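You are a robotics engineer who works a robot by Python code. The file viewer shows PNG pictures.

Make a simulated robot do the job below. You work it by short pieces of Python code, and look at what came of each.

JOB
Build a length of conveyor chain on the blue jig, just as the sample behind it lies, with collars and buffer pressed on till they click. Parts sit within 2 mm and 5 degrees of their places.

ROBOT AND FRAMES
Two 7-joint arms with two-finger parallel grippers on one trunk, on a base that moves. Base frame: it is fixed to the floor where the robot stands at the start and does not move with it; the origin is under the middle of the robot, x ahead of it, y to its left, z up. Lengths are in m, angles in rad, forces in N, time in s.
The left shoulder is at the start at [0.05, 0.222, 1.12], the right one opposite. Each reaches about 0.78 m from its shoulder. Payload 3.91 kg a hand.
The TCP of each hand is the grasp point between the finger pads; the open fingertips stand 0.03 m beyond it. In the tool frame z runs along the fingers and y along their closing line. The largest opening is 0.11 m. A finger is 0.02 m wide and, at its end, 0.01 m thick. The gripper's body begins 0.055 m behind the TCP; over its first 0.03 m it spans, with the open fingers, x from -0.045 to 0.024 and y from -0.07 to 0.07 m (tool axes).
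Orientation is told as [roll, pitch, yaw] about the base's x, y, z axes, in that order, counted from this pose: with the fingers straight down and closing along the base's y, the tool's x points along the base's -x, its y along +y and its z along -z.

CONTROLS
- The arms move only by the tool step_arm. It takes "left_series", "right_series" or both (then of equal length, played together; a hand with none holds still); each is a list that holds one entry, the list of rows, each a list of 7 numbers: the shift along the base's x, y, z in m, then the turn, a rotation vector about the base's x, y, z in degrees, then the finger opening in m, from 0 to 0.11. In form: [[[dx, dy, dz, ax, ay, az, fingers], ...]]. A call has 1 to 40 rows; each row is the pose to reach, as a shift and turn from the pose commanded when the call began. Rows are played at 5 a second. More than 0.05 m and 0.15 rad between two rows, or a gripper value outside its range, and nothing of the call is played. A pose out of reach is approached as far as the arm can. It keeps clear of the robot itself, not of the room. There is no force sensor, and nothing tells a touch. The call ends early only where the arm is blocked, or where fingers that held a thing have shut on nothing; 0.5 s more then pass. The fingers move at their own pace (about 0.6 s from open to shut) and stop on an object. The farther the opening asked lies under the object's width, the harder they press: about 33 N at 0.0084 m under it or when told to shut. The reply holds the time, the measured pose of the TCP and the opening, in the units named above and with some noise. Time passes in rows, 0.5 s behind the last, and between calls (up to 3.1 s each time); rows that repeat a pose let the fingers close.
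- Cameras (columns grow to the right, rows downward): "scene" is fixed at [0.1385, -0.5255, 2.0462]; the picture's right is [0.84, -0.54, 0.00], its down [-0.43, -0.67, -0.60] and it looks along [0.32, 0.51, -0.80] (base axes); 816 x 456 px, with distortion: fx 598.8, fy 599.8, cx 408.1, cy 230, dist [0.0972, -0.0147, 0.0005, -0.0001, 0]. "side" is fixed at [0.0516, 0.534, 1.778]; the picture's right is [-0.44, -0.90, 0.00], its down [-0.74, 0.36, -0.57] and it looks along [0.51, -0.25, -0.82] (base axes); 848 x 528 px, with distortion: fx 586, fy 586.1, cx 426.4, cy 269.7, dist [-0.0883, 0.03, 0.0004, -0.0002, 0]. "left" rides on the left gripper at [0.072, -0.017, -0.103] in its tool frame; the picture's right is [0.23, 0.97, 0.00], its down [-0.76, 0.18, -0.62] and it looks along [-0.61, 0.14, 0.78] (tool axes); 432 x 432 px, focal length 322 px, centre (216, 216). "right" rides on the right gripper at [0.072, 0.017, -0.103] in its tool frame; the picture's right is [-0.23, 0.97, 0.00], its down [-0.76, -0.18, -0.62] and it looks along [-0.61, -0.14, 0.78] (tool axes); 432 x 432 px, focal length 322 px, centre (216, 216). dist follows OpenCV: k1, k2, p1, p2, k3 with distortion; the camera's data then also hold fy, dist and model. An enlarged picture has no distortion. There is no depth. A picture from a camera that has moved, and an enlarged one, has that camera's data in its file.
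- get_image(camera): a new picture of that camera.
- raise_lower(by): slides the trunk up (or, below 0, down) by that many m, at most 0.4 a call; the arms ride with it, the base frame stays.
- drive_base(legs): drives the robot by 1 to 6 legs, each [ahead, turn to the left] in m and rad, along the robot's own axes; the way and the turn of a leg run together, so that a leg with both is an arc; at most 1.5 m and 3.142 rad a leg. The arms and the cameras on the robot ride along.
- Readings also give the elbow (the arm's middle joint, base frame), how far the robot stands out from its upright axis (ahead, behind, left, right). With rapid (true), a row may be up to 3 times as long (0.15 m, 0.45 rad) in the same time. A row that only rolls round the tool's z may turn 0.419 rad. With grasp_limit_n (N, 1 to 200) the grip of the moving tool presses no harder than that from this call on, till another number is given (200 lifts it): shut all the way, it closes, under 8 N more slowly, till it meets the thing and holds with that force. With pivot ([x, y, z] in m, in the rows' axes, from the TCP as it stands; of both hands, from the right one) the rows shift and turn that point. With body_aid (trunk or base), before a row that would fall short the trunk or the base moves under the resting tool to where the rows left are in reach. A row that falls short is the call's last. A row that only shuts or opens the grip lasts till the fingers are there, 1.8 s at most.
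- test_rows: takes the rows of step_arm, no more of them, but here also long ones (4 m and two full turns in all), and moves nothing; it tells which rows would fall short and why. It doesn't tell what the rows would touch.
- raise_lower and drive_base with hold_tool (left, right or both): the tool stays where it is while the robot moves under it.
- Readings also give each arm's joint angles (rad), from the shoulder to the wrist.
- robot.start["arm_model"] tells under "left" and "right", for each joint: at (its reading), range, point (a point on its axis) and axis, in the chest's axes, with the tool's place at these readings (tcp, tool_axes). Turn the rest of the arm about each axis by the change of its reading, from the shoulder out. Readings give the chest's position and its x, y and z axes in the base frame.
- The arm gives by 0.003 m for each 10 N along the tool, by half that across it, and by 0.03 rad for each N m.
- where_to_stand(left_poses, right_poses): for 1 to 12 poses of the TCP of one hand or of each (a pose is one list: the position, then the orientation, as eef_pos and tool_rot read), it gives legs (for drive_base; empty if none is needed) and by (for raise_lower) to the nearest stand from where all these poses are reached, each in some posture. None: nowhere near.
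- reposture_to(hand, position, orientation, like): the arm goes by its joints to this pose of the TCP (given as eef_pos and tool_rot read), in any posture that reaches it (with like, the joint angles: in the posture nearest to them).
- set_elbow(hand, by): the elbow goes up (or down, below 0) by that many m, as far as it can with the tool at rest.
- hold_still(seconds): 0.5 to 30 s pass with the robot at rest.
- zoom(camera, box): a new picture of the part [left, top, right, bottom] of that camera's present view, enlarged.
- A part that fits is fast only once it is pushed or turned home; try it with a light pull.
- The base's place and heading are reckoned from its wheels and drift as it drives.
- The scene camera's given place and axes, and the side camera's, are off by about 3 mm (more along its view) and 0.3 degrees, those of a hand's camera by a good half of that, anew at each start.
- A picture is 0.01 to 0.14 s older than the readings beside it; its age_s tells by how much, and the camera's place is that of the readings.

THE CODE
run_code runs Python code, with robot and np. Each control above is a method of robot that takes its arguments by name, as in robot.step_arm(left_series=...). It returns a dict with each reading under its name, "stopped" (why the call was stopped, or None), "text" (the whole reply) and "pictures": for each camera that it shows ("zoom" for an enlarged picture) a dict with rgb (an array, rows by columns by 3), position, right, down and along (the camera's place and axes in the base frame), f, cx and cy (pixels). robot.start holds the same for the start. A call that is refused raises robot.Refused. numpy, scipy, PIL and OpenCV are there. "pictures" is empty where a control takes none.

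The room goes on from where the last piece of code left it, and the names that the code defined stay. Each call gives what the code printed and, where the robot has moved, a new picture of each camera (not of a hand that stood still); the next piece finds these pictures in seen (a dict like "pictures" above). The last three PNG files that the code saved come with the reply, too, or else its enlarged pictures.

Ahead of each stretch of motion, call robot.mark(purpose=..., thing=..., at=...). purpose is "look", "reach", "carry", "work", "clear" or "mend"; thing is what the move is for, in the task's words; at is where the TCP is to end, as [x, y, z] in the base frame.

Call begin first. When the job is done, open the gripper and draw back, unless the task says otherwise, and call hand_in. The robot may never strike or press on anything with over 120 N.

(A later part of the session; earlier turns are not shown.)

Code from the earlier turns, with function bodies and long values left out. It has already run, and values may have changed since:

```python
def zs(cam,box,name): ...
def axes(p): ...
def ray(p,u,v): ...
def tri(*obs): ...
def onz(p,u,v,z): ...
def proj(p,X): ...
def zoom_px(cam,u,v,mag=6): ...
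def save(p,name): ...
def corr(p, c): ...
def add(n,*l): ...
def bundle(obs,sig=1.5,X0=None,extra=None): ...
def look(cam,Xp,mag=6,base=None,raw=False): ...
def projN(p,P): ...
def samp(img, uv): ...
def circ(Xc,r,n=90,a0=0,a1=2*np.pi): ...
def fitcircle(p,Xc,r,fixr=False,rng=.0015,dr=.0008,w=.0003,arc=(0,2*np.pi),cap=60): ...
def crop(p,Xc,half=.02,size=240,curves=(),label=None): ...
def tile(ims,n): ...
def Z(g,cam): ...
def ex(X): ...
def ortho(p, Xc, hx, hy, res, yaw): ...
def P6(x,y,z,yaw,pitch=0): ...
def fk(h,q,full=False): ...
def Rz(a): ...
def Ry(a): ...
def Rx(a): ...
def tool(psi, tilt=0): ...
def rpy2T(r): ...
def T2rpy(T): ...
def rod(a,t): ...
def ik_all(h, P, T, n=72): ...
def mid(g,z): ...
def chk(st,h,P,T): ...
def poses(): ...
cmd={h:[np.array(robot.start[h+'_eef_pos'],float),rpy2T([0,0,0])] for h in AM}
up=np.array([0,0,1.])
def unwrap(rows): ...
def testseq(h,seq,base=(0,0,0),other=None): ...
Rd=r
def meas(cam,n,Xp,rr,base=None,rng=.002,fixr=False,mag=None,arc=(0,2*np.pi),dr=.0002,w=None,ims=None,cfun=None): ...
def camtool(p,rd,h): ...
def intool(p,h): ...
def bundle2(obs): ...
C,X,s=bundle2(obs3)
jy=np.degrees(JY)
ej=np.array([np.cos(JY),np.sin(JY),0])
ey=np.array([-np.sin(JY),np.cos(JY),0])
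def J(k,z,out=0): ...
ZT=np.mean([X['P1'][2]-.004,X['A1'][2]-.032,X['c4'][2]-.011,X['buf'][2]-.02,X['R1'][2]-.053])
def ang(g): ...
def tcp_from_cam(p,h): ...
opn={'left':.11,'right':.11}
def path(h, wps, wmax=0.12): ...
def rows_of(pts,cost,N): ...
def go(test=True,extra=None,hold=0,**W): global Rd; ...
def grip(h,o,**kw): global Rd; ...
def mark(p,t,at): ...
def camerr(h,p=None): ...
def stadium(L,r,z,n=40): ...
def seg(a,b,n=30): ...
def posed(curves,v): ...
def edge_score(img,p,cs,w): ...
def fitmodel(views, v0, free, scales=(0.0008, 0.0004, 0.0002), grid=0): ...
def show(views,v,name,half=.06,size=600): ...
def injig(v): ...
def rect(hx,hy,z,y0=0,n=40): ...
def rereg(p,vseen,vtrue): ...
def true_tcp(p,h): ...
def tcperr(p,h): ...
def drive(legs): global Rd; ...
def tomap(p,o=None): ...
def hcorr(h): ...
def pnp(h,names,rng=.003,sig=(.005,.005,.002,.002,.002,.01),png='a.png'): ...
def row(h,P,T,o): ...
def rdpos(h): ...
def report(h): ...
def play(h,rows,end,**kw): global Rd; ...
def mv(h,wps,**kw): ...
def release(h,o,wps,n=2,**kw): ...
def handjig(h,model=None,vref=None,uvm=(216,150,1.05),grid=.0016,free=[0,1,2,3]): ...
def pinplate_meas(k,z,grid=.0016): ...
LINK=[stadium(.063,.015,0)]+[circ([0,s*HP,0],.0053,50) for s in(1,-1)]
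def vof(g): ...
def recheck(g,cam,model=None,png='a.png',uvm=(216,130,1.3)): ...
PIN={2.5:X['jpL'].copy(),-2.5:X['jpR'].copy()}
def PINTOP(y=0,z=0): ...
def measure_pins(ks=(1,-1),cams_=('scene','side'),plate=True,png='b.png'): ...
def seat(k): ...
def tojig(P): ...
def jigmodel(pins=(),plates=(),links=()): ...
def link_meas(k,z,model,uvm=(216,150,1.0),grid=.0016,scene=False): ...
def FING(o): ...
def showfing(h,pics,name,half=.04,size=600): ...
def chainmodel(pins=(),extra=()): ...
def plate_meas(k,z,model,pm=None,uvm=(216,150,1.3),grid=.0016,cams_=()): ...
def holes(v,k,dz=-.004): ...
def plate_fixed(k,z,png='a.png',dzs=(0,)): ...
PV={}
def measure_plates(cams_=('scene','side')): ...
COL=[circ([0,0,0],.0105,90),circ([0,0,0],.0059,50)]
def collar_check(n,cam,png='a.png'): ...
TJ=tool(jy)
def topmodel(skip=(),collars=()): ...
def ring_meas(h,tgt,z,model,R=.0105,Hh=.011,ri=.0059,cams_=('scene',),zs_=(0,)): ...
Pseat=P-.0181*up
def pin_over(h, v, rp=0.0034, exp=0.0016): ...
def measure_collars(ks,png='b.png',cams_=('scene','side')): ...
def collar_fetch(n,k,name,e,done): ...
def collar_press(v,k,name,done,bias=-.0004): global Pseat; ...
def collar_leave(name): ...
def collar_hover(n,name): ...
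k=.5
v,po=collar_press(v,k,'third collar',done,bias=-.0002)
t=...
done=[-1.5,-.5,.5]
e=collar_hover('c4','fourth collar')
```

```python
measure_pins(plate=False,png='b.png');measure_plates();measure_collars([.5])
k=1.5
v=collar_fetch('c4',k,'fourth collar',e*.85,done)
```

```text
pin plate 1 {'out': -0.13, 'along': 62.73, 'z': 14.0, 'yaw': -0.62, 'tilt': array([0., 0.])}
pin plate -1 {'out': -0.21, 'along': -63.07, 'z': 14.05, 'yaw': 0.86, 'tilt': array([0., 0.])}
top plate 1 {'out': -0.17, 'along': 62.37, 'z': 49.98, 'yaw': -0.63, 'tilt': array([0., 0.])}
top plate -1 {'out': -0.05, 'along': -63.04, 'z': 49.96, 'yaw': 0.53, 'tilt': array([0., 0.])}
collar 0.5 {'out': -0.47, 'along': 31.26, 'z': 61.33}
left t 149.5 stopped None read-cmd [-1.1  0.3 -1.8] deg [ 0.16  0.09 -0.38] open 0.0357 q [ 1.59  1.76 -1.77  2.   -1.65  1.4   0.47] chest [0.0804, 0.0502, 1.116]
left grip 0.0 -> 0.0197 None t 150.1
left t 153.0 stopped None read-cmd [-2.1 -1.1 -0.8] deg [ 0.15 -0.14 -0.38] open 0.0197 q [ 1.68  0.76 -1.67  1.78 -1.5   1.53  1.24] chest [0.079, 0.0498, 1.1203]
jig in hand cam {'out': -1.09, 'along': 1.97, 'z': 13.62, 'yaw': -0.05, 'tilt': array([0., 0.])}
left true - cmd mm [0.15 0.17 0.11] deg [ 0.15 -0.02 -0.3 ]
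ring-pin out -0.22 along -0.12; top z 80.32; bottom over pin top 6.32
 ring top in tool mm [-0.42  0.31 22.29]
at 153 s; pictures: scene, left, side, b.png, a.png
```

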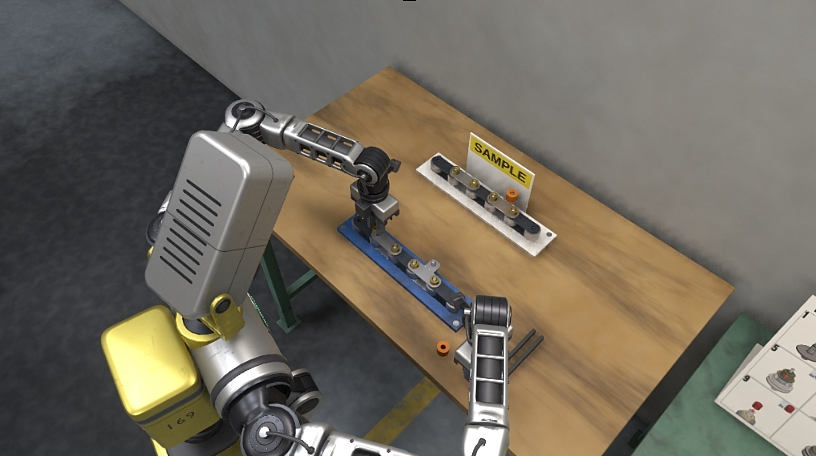

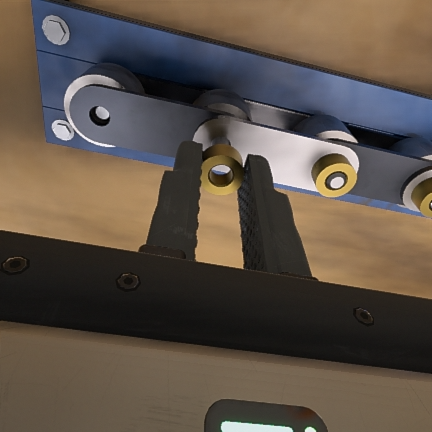

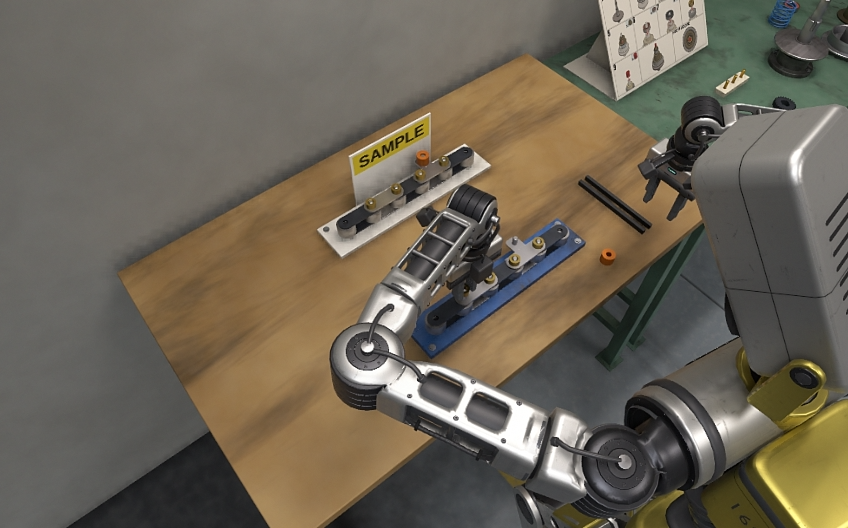

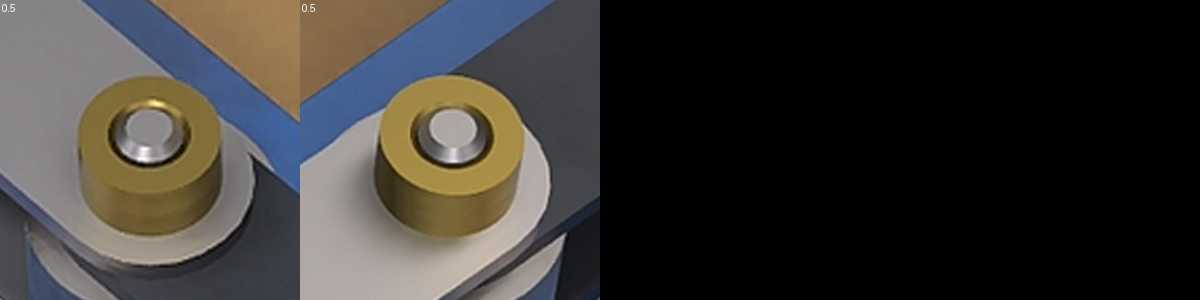

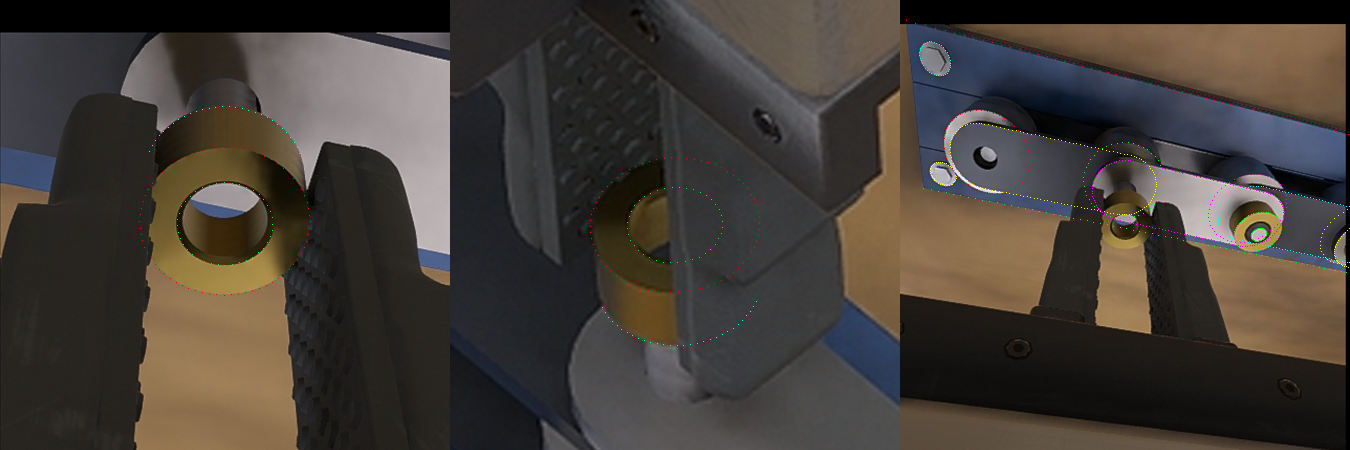

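```python
v,po=collar_press(v,k,'fourth collar',done,bias=-.0002)
```

```text
left t 154.4 stopped None read-cmd [-0.1  0.1  0.5] deg [ 0.21 -0.13 -0.43] open 0.0197 q [ 1.66  0.76 -1.71  1.79 -1.53  1.48  1.24] chest [0.0789, 0.0494, 1.1194]
left t 155.5 stopped None read-cmd [-0.6  1.1  7.7] deg [ 0.11 -0.5  -0.26] open 0.0197 q [ 1.65  0.76 -1.71  1.79 -1.54  1.48  1.24] chest [0.0781, 0.051, 1.1204]
jig in hand cam {'out': -1.12, 'along': -0.05, 'z': 13.31, 'yaw': -0.15, 'tilt': array([0., 0.])}
left true - cmd mm [-0.07  0.34  8.43] deg [ 0.1  -0.58 -0.16]
ring-pin out -0.19 along 0.14; top z 61.11; bottom over pin top -12.89
 ring top in tool mm [-0.44  0.32 22.5 ]
pin top over ring top mm 1.68 (side offset 0.04)
left t 156.4 stopped None read-cmd [-0.4  1.1 -2.6] deg [ 0.23 -0.24 -0.43] open 0.0197 q [ 1.65  0.76 -1.7   1.79 -1.53  1.48  1.24] chest [0.0806, 0.0499, 1.1184]
jig in hand cam {'out': -0.08, 'along': 0.84, 'z': 13.81, 'yaw': -0.05, 'tilt': array([0., 0.])}
left true - cmd mm [ 0.09  0.15 -2.11] deg [ 0.17 -0.22 -0.28]
ring-pin out -0.13 along -0.00; top z 61.17; bottom over pin top -12.83
 ring top in tool mm [-0.37  0.29 21.91]
pin top over ring top mm 1.73 (side offset 0.04)
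at 156 s; pictures: scene, left, side, a.png
```

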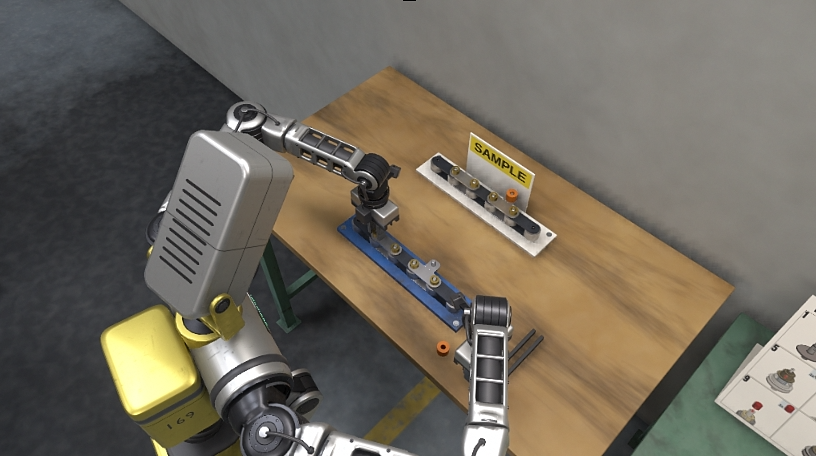

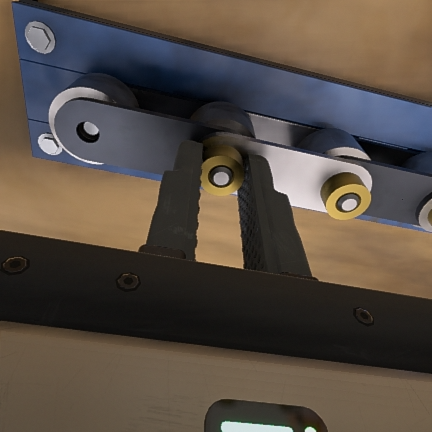

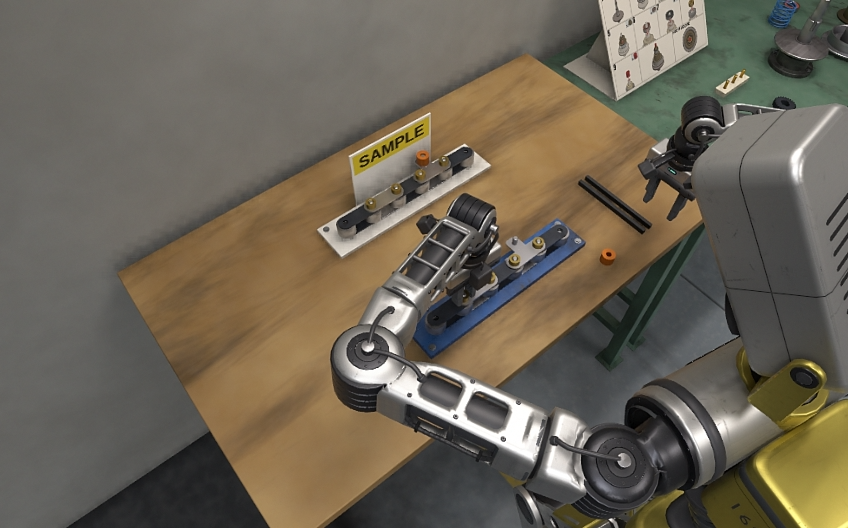

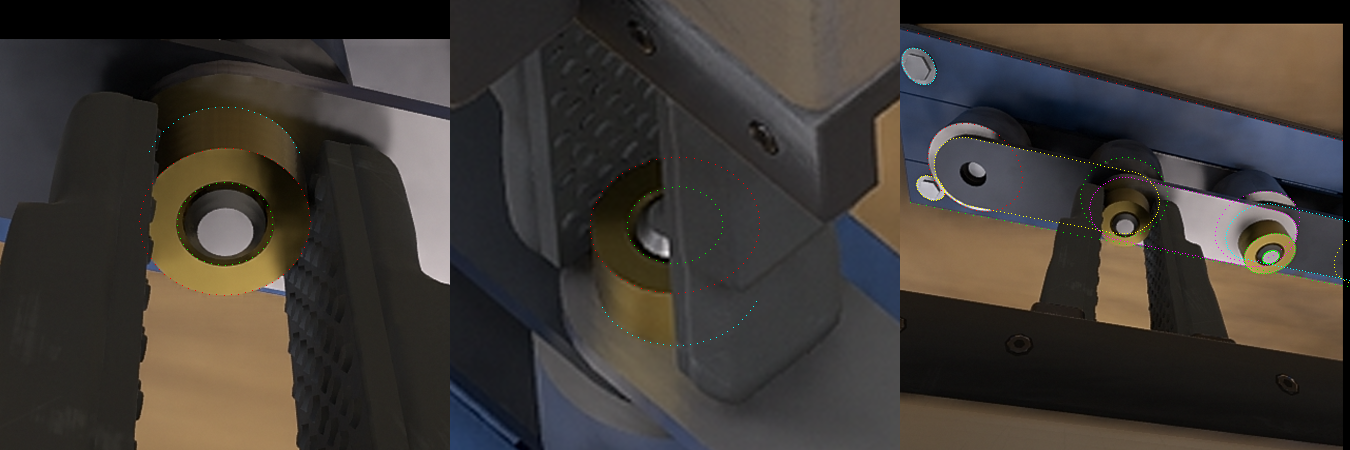

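```python
E=np.array([.41,.47,1.02])
mark('clear','fourth collar',E)
rows=[row('left',Pseat,TJ,0.),row('left',Pseat,TJ,.032)]
o0=opn['left'];opn['left']=.034;wps=[(Pseat+.06*up,TJ,.038,.022,.03),(E,TJ,.09,.04)];pts,cost=path('left',wps);opn['left']=o0
play('left',rows+rows_of(pts,cost,int(np.ceil(cost[-1]+1.5))),wps[-1])
BUF=[circ([0,0,0],.0135,90),circ([0,0,0],.0061,50)]
COLC=COL;COL=BUF
assert np.linalg.norm(collar_check('buf','side','b.png'))<.0005
TB=tool(jy+90);Hb=np.r_[X['buf'][:2],ZT+.072]
mark('reach','buffer',Hb-.036*up)
mv('right',[(Hb+.03*up,TB,.046,.03,.028),(Hb,TB,.046,.016)])
e=collar_check('buf','right','a.png');COL=COLC
measure_pins(plate=False,png='b.png');measure_plates();measure_collars([1.5,.5])
```

```text
left t 159.8 stopped None read-cmd [-1.7  0.4  0.2] deg [-0.15  0.14 -0.55] open 0.0907 q [ 1.86  1.56 -1.55  1.98 -1.44  1.86  0.65] chest [0.0805, 0.0499, 1.1186]
buf side off by [ 0.05 -0.11  0.  ]
right t 161.6 stopped None read-cmd [ 3.5  1.  -0.9] deg [-0.06 -0.25  0.09] open 0.0467 q [ 1.66  0.65 -1.74  1.83 -1.54  1.44 -0.63] chest [0.0804, 0.0499, 1.1186]
buf right off by [ 0.69 -1.59  0.  ]
right true - cmd mm [3.94 1.81 0.17] deg [-0.16 -0.31  0.11]
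pin plate 1 {'out': -0.2, 'along': 62.49, 'z': 14.02, 'yaw': -0.46, 'tilt': array([0., 0.])}
pin plate -1 {'out': -0.25, 'along': -63.03, 'z': 14.09, 'yaw': 0.82, 'tilt': array([0., 0.])}
top plate 1 {'out': 0.06, 'along': 62.54, 'z': 49.96, 'yaw': -0.21, 'tilt': array([0., 0.])}
top plate -1 {'out': -0.04, 'along': -63.11, 'z': 49.94, 'yaw': 0.58, 'tilt': array([0., 0.])}
collar 1.5 {'out': -0.0, 'along': 94.07, 'z': 61.32}
collar 0.5 {'out': -0.45, 'along': 30.99, 'z': 61.33}
at 162 s; pictures: scene, right, left, side, a.png, b.png
```

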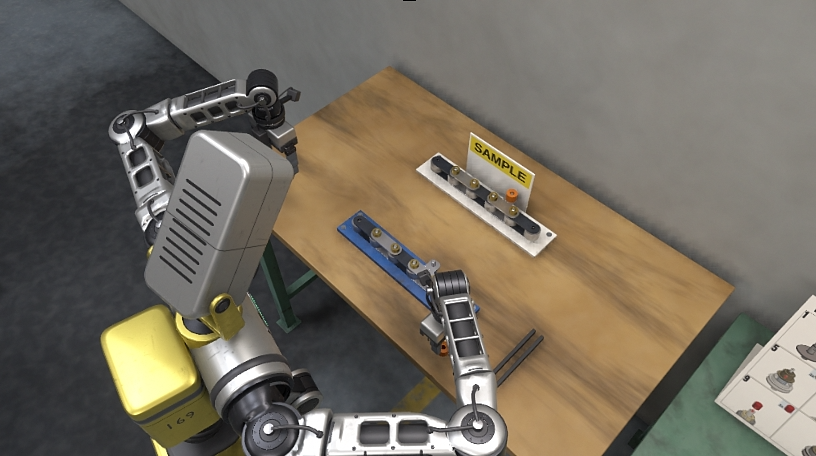

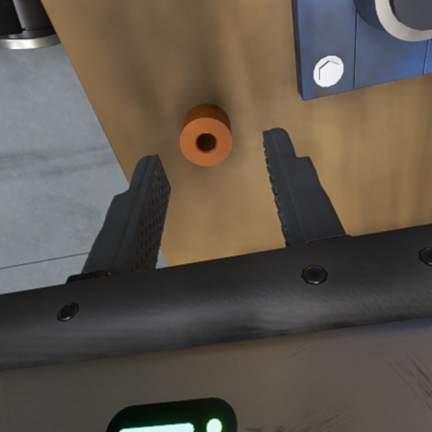

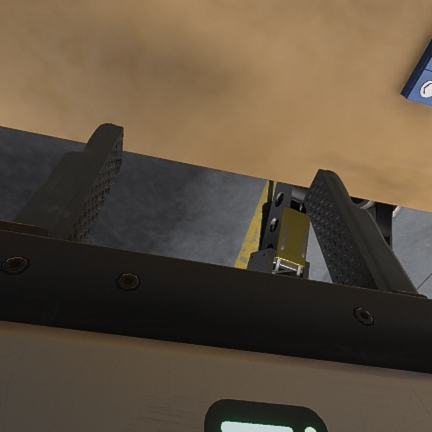

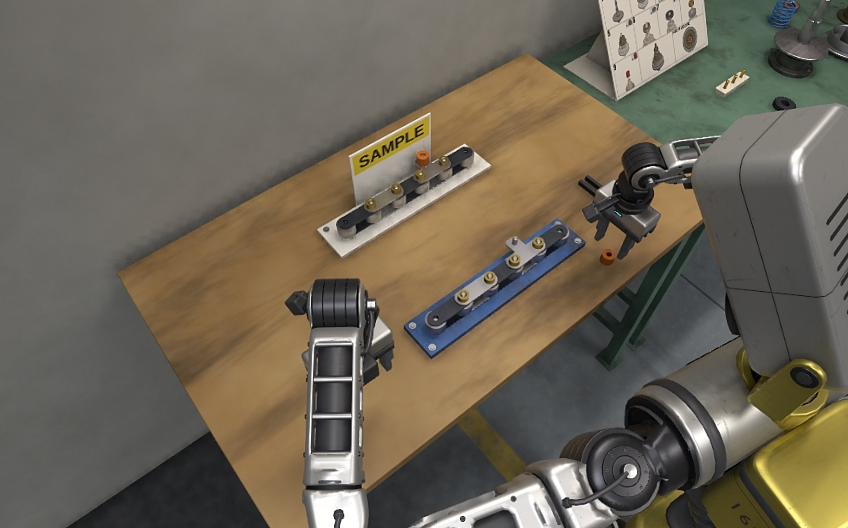

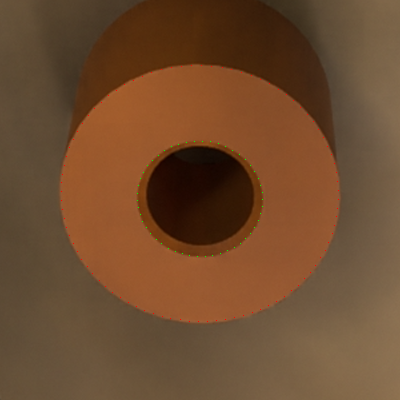

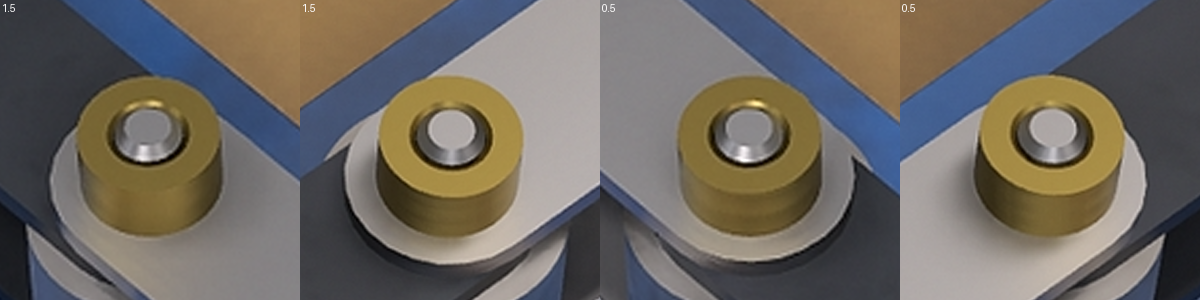

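```python
cmd['right'][0]=cmd['right'][0]+[e[0],e[1],0]
tp0=posed([np.array([[.031,0,.017]])],PV[-1])[0][0]
vt=fitmodel([(look(c,tp0),[circ([0,0,0],.0038,60)]) for c in('scene','side')],np.r_[tp0,0,0,0],[0,1,2],scales=(.0003,.00015));TP=vt[:3];print('tab pin',injig(TP),injig(tp0))
G=np.r_[X['buf'][:2],ZT+.0365]
mark('reach','buffer',G)
mv('right',[(G+.024*up,TB,.046,.012,.006),(G,TB,.042,.011)])
grip('right',0.)
assert abs(Rd['right_opening']-.026)<.003
H=np.r_[TP[:2],G[2]+.067+.005]
mark('carry','buffer',H-.022*up)
mv('right',[(G+.095*up,TB,0.,.025,.04),(H+.022*up,TB,0.,.04,.02),(H,TB,0.,.01)])
done=[-1.5,-.5,.5,1.5]
v=ring_meas('right',TP,.092,topmodel([],done),R=.0135,Hh=.02,ri=.0061,cams_=('scene','side'))
```

```text
tab pin {'out': 30.98, 'along': -62.76, 'z': 67.0} {'out': 30.96, 'along': -62.8, 'z': 66.94}
right t 162.9 stopped None read-cmd [-2.  -0.5  0.1] deg [-0.06 -0.25  0.09] open 0.044 q [ 1.59  0.66 -1.78  1.84 -1.61  1.38 -0.62] chest [0.0804, 0.0499, 1.1186]
right grip 0.0 -> 0.0249 None t 163.5
right t 166.2 stopped None read-cmd [-2.  -0.8  1. ] deg [-0.06 -0.25  0.15] open 0.0249 q [ 1.67  0.01 -1.68  1.05 -1.44  1.53 -0.76] chest [0.0797, 0.0491, 1.119]
jig in hand cam {'out': -0.69, 'along': 0.12, 'z': 15.52, 'yaw': 0.28, 'tilt': array([0., 0.])}
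right true - cmd mm [-1.48 -0.29  0.45] deg [-0.18 -0.24 -0.18]
ring-pin out -1.72 along 0.19; top z 92.76; bottom over pin top 5.75
 ring top in tool mm [ 0.21 -0.27 16.19]
at 166 s; pictures: scene, right, side, a.png
```

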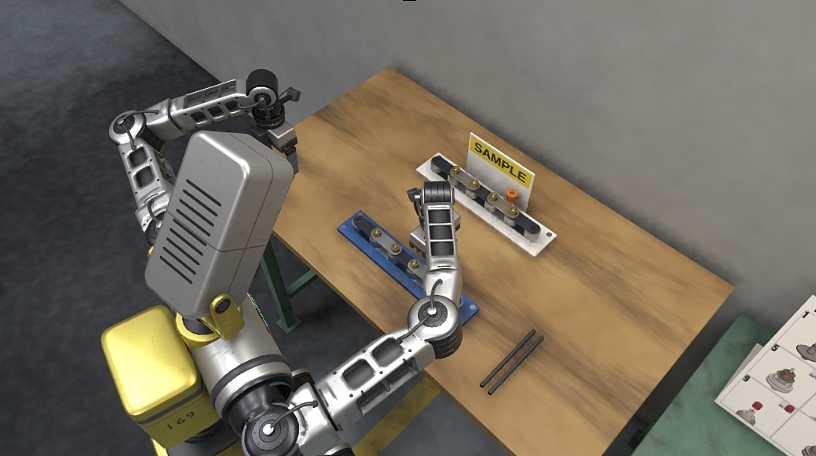

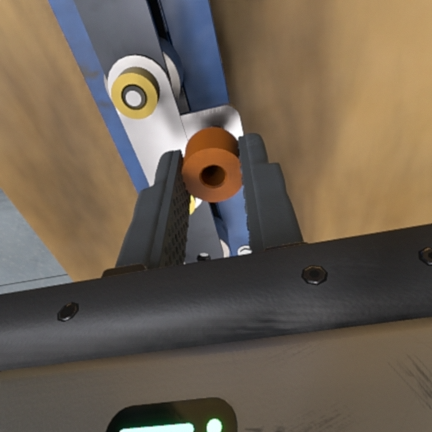

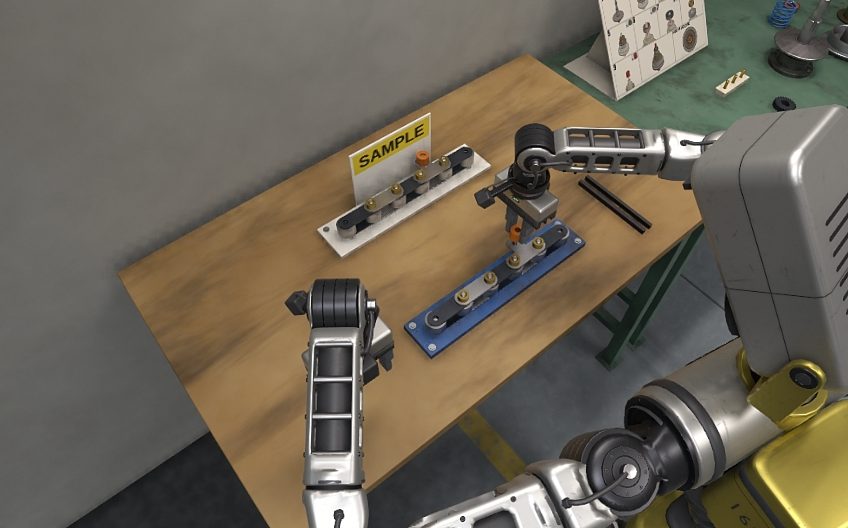

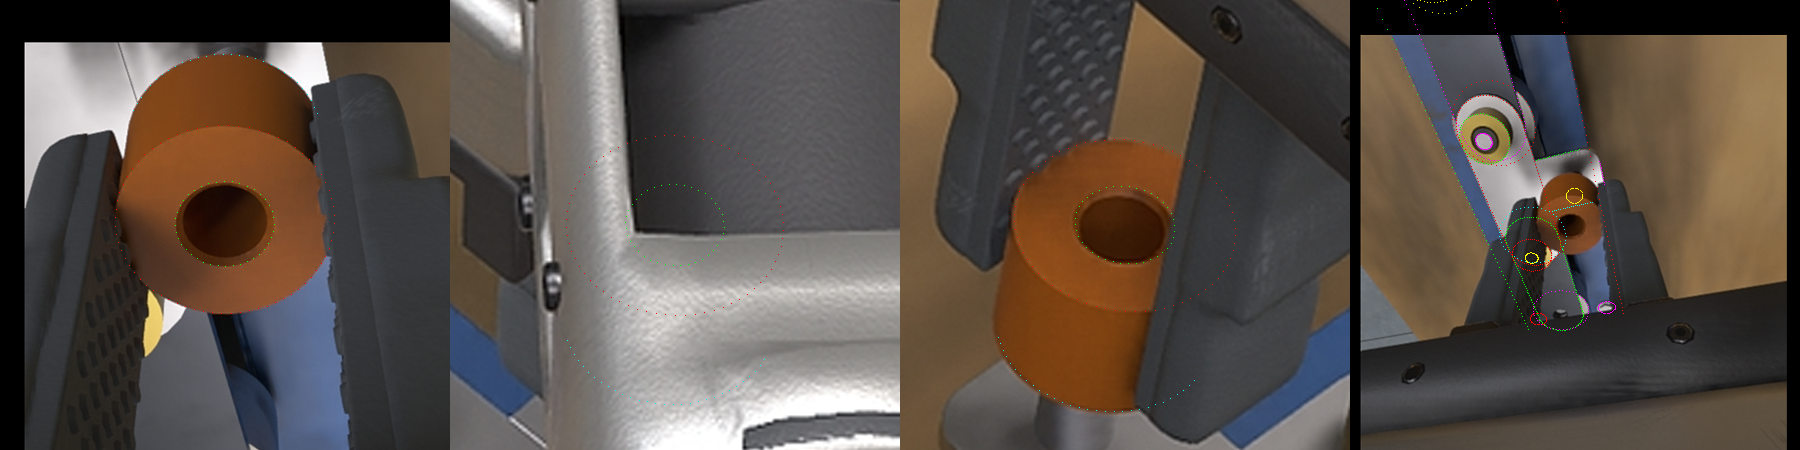

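```python
P=cmd['right'][0]+.0015*ej-.0002*ey;Pseat=P-(.09276-.0704)*up
mv('right',[(P-.0035*up,TB,0.,.003),(P-.012*up,TB,0.,.004)])
v=ring_meas('right',TP,.0808,topmodel([],done),R=.0135,Hh=.02,ri=.0061,cams_=('side',),zs_=(0,.003,.006))
assert v[2]-ZT<.083
mark('work','buffer',Pseat)
mv('right',[(Pseat+.001*up,TB,0.,.005),(Pseat-.0075*up,TB,0.,.003)])
v=ring_meas('right',TP,.0704,topmodel([],done),R=.0135,Hh=.02,ri=.0061,cams_=('side',),zs_=(-.002,0,.002))
COL=BUF;pin_over('right',v,.0038,-.0034);COL=COLC
p=look('side',J(-1,ZT+.04,.01));save(crop(p,J(-1,ZT+.04,.01),.07,800),'b.png')
```

```text
right t 167.3 stopped None read-cmd [-1.6 -1.5  0.9] deg [-0.06 -0.25  0.15] open 0.0249 q [ 1.65  0.   -1.69  1.04 -1.45  1.51 -0.77] chest [0.0797, 0.0491, 1.119]
jig in hand cam {'out': 0.06, 'along': -0.6, 'z': 16.0, 'yaw': 0.35, 'tilt': array([0., 0.])}
right true - cmd mm [-1.54 -0.84  0.31] deg [-0.28 -0.31 -0.27]
ring-pin out -0.32 along -0.29; top z 81.08; bottom over pin top -5.92
 ring top in tool mm [ 0.48 -0.2  15.73]
right t 168.8 stopped None read-cmd [-1.2 -1.7  7.6] deg [-0.14 -0.15  0.09] open 0.0249 q [ 1.63 -0.   -1.7   1.03 -1.46  1.49 -0.77] chest [0.0789, 0.0489, 1.1198]
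jig in hand cam {'out': -1.23, 'along': -0.2, 'z': 15.67, 'yaw': 0.26, 'tilt': array([0., 0.])}
right true - cmd mm [-1.46 -0.82  6.66] deg [-0.25 -0.15 -0.31]
ring-pin out -0.16 along -0.03; top z 70.14; bottom over pin top -16.86
 ring top in tool mm [ 0.72 -0.08 15.15]
pin top over ring top mm -3.38 (side offset 0.17)
at 169 s; pictures: scene, right, side, a.png, b.png
```

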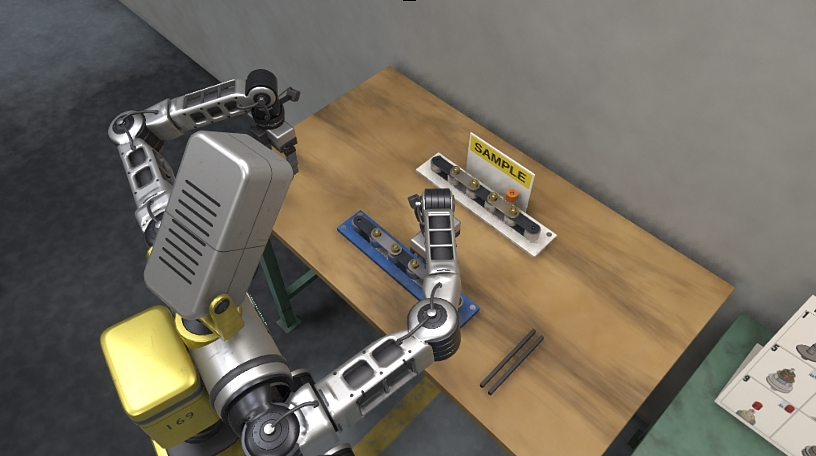

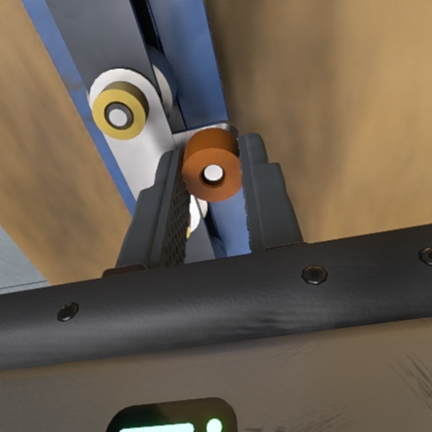

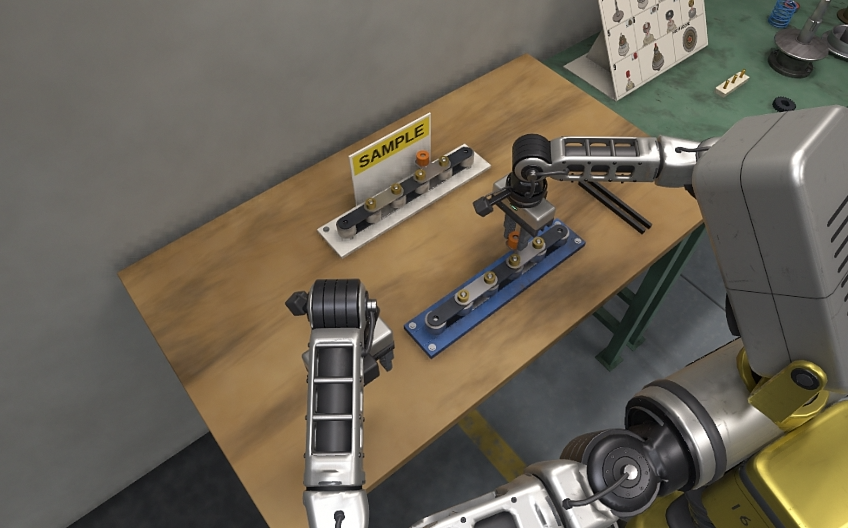

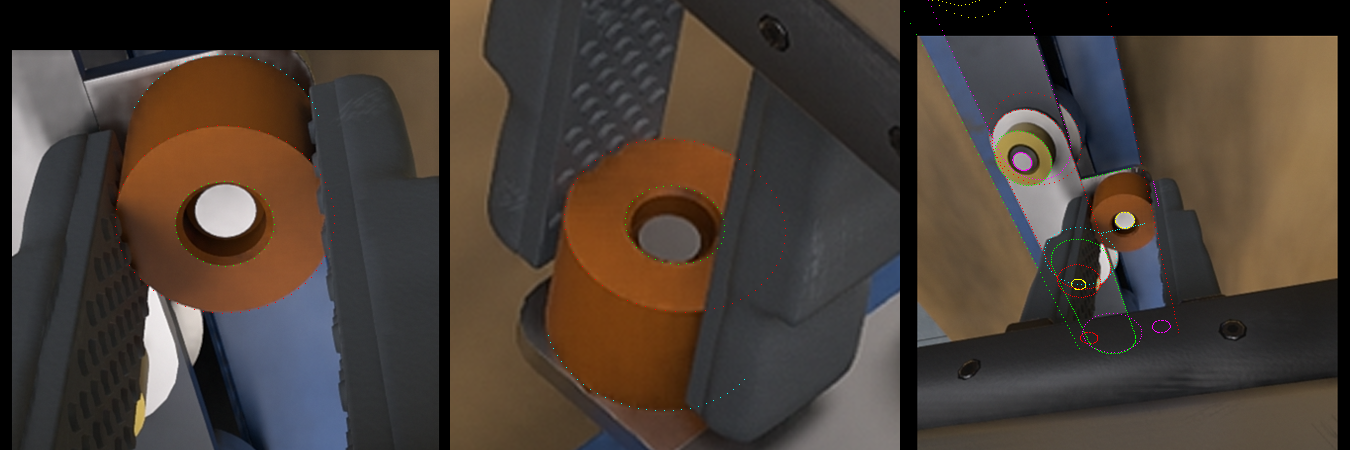

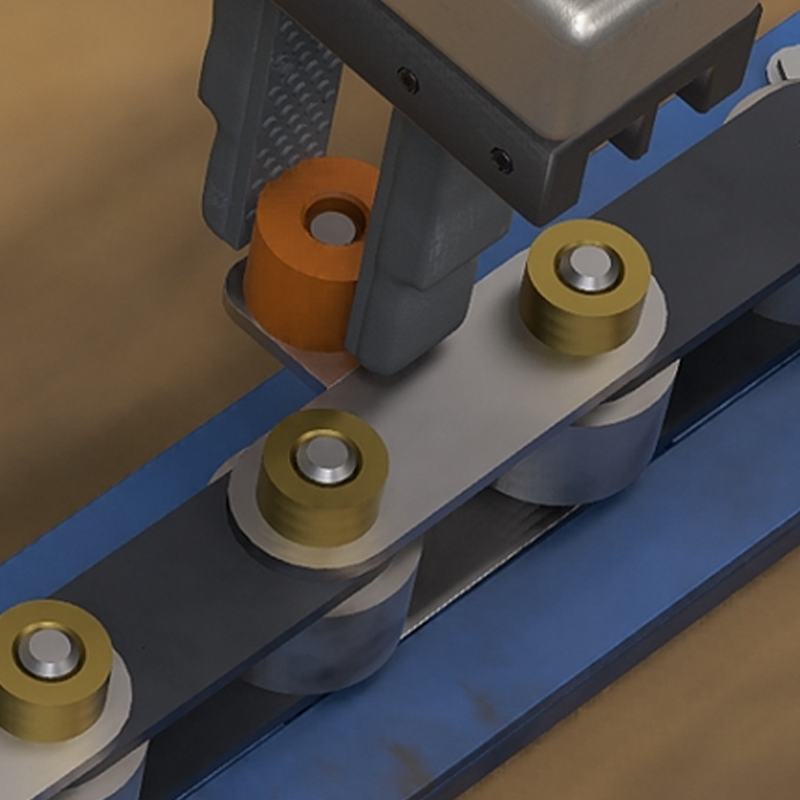

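```python
mv('right',[(Pseat+.002*up,TB,0.,.005)])
v=ring_meas('right',TP,.0706,topmodel([],done),R=.0135,Hh=.02,ri=.0061,cams_=('side',),zs_=(0,.002))
COL=BUF;pin_over('right',v,.0038,-.0034);COL=COLC
```

```text
right t 170.0 stopped None read-cmd [-2.2  0.3 -2.1] deg [-0.2  -0.4   0.04] open 0.0249 q [ 1.63  0.   -1.7   1.05 -1.46  1.49 -0.76] chest [0.0792, 0.0498, 1.1187]
jig in hand cam {'out': 1.9, 'along': -1.17, 'z': 15.58, 'yaw': -0.29, 'tilt': array([0., 0.])}
right true - cmd mm [-1.62 -0.5  -2.34] deg [-0.34 -0.45  0.35]
ring-pin out -0.27 along -0.02; top z 70.20; bottom over pin top -16.80
 ring top in tool mm [ 0.42 -0.18 15.59]
pin top over ring top mm -3.14 (side offset 0.01)
at 170 s; pictures: scene, side, a.png
```

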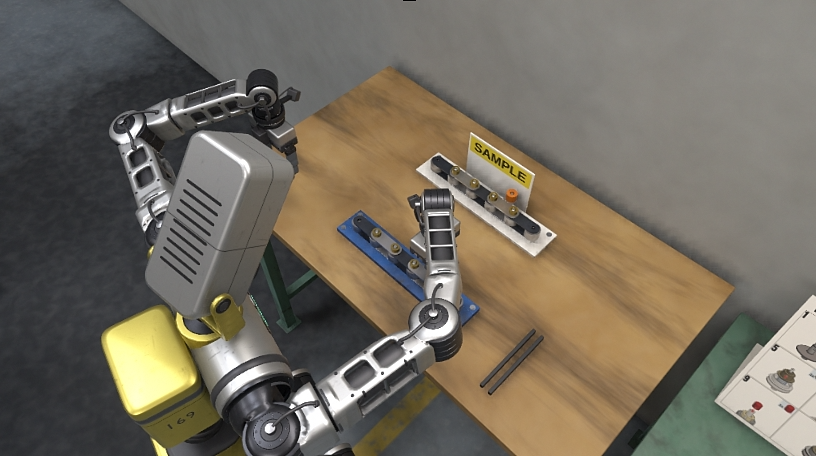

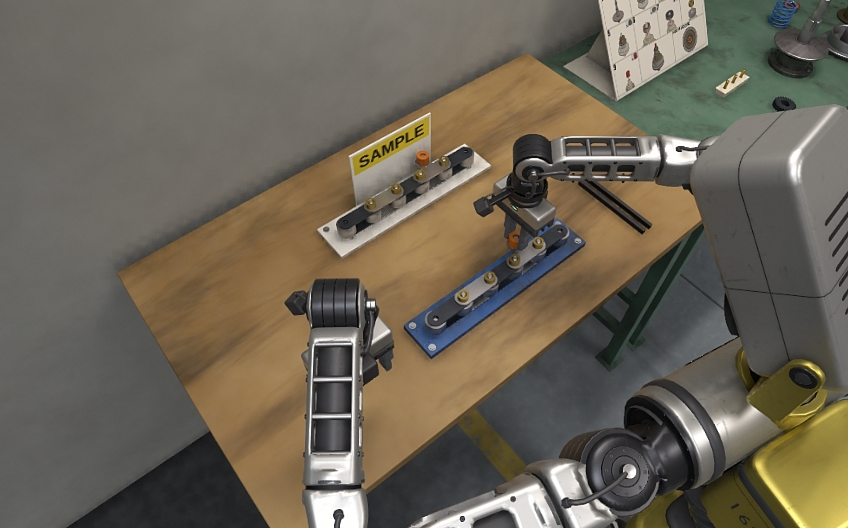

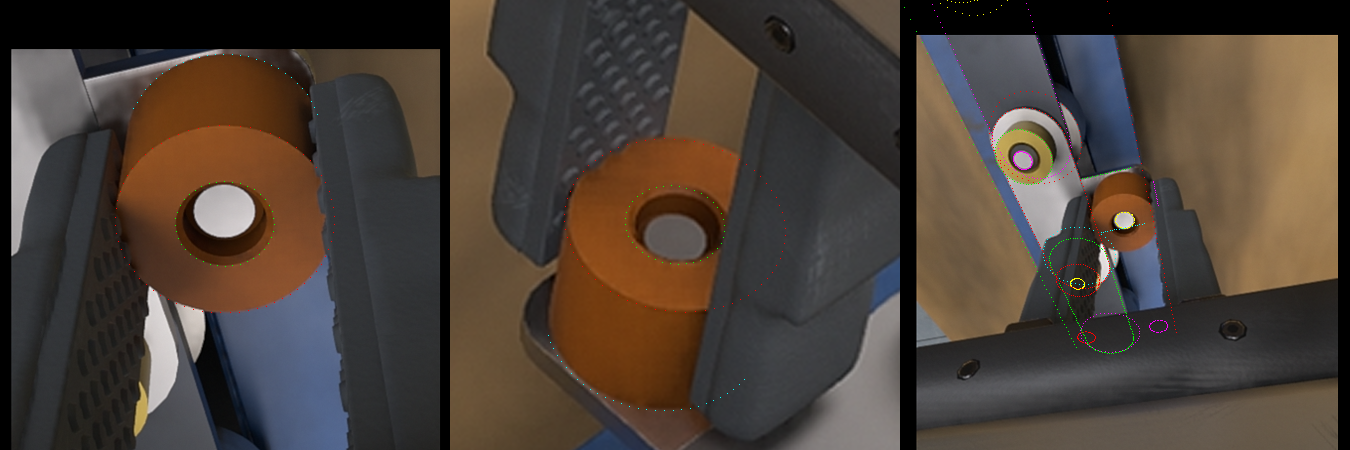

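```python
E=np.array([.55,-.25,1.03])
mark('clear','buffer',E)
rows=[row('right',Pseat-.0005*up,TB,0.),row('right',Pseat-.0005*up,TB,.036)]
opn['right']=.037;wps=[(Pseat+.07*up,TB,.039,.02,.03),(E,TB,.09,.04)];pts,cost=path('right',wps)
play('right',rows+rows_of(pts,cost,int(np.ceil(cost[-1]+1.5))),wps[-1])
measure_pins(plate=False,png='b.png');measure_plates();measure_collars([1.5,.5,-.5,-1.5,'s1','s2','s3','s4'])
for k in(2,0,-2):
    views=[(look(c,J(k,ZT+.04)),LINK[:1]) for c in('scene','side')]
    print('link',k,injig(fitmodel(views,np.r_[J(k,ZT+.046),jy,0,0],[0,1,2,3],grid=.0008)))
ims=[]
for nm,c0 in(('built',np.r_[TP[:2],ZT+.0704]),('sample',X['s6'])):
    pics=[look(c,c0) for c in('scene','side')]
    v=fitmodel([(p,BUF) for p in pics],np.r_[c0,0,0,0],[0,1,2],grid=.0008)
    vp=fitmodel([(p,[circ([0,0,0],.0038,60)]) for p in pics],v-[0,0,.0033,0,0,0],[0,1,2],scales=(.0003,.00015))
    print(nm,'buffer',injig(v[:3]),'pin',injig(vp[:3]))
    ims+=[crop(p,c0-.01*up,.03,400,[],nm) for p in pics]
save(tile(ims,4),'a.png')
zs('side',[305,110,600,370],'c.png');
```

```text
right t 173.8 stopped None read-cmd [-2.5 -0.5 -0.8] deg [-0.09 -0.37  0.27] open 0.0909 q [ 1.85  0.96 -1.64  1.6  -1.41  1.72 -1.16] chest [0.0801, 0.05, 1.12]
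pin plate 1 {'out': -0.2, 'along': 62.49, 'z': 14.02, 'yaw': -0.45, 'tilt': array([0., 0.])}
pin plate -1 {'out': -0.22, 'along': -63.09, 'z': 14.03, 'yaw': 0.86, 'tilt': array([0., 0.])}
top plate 1 {'out': 0.06, 'along': 62.54, 'z': 49.96, 'yaw': -0.19, 'tilt': array([0., 0.])}
top plate -1 {'out': -0.29, 'along': -63.4, 'z': 50.04, 'yaw': 0.32, 'tilt': array([0., 0.])}
collar 1.5 {'out': -0.0, 'along': 94.07, 'z': 61.32}
collar 0.5 {'out': -0.45, 'along': 31.0, 'z': 61.33}
collar -0.5 {'out': -0.71, 'along': -31.54, 'z': 61.32}
collar -1.5 {'out': 0.25, 'along': -94.61, 'z': 61.39}
collar s1 {'out': 280.09, 'along': 94.5, 'z': 61.4}
collar s2 {'out': 280.09, 'along': 31.46, 'z': 61.4}
collar s3 {'out': 280.09, 'along': -31.53, 'z': 61.41}
collar s4 {'out': 280.06, 'along': -94.55, 'z': 61.41}
link 2 {'out': 0.29, 'along': 125.76, 'z': 45.96, 'yaw': -0.07, 'tilt': array([0., 0.])}
link 0 {'out': -0.03, 'along': -1.24, 'z': 45.61, 'yaw': -0.26, 'tilt': array([0., 0.])}
link -2 {'out': 0.76, 'along': -127.09, 'z': 44.23, 'yaw': -0.41, 'tilt': array([0., 0.])}
built buffer {'out': 30.75, 'along': -63.22, 'z': 70.16} pin {'out': 30.76, 'along': -63.23, 'z': 67.17}
sample buffer {'out': 311.13, 'along': -63.02, 'z': 70.37} pin {'out': 311.12, 'along': -63.04, 'z': 67.44}
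c.png (527, 848, 3) {'position': array([0.0516, 0.534 , 1.778 ]), 'right': array([-0.4391, -0.8984,  0.    ]), 'down': array([-0.7368,  0.3601, -0.5723]), 'along': array([ 0.5141, -0.2513, -0.8201]), 'f': 1172.5, 'cx': 370.4, 'cy': 324.0, 'age_s': 0.061}
at 174 s; pictures: scene, right, side, b.png, a.png, c.png
```

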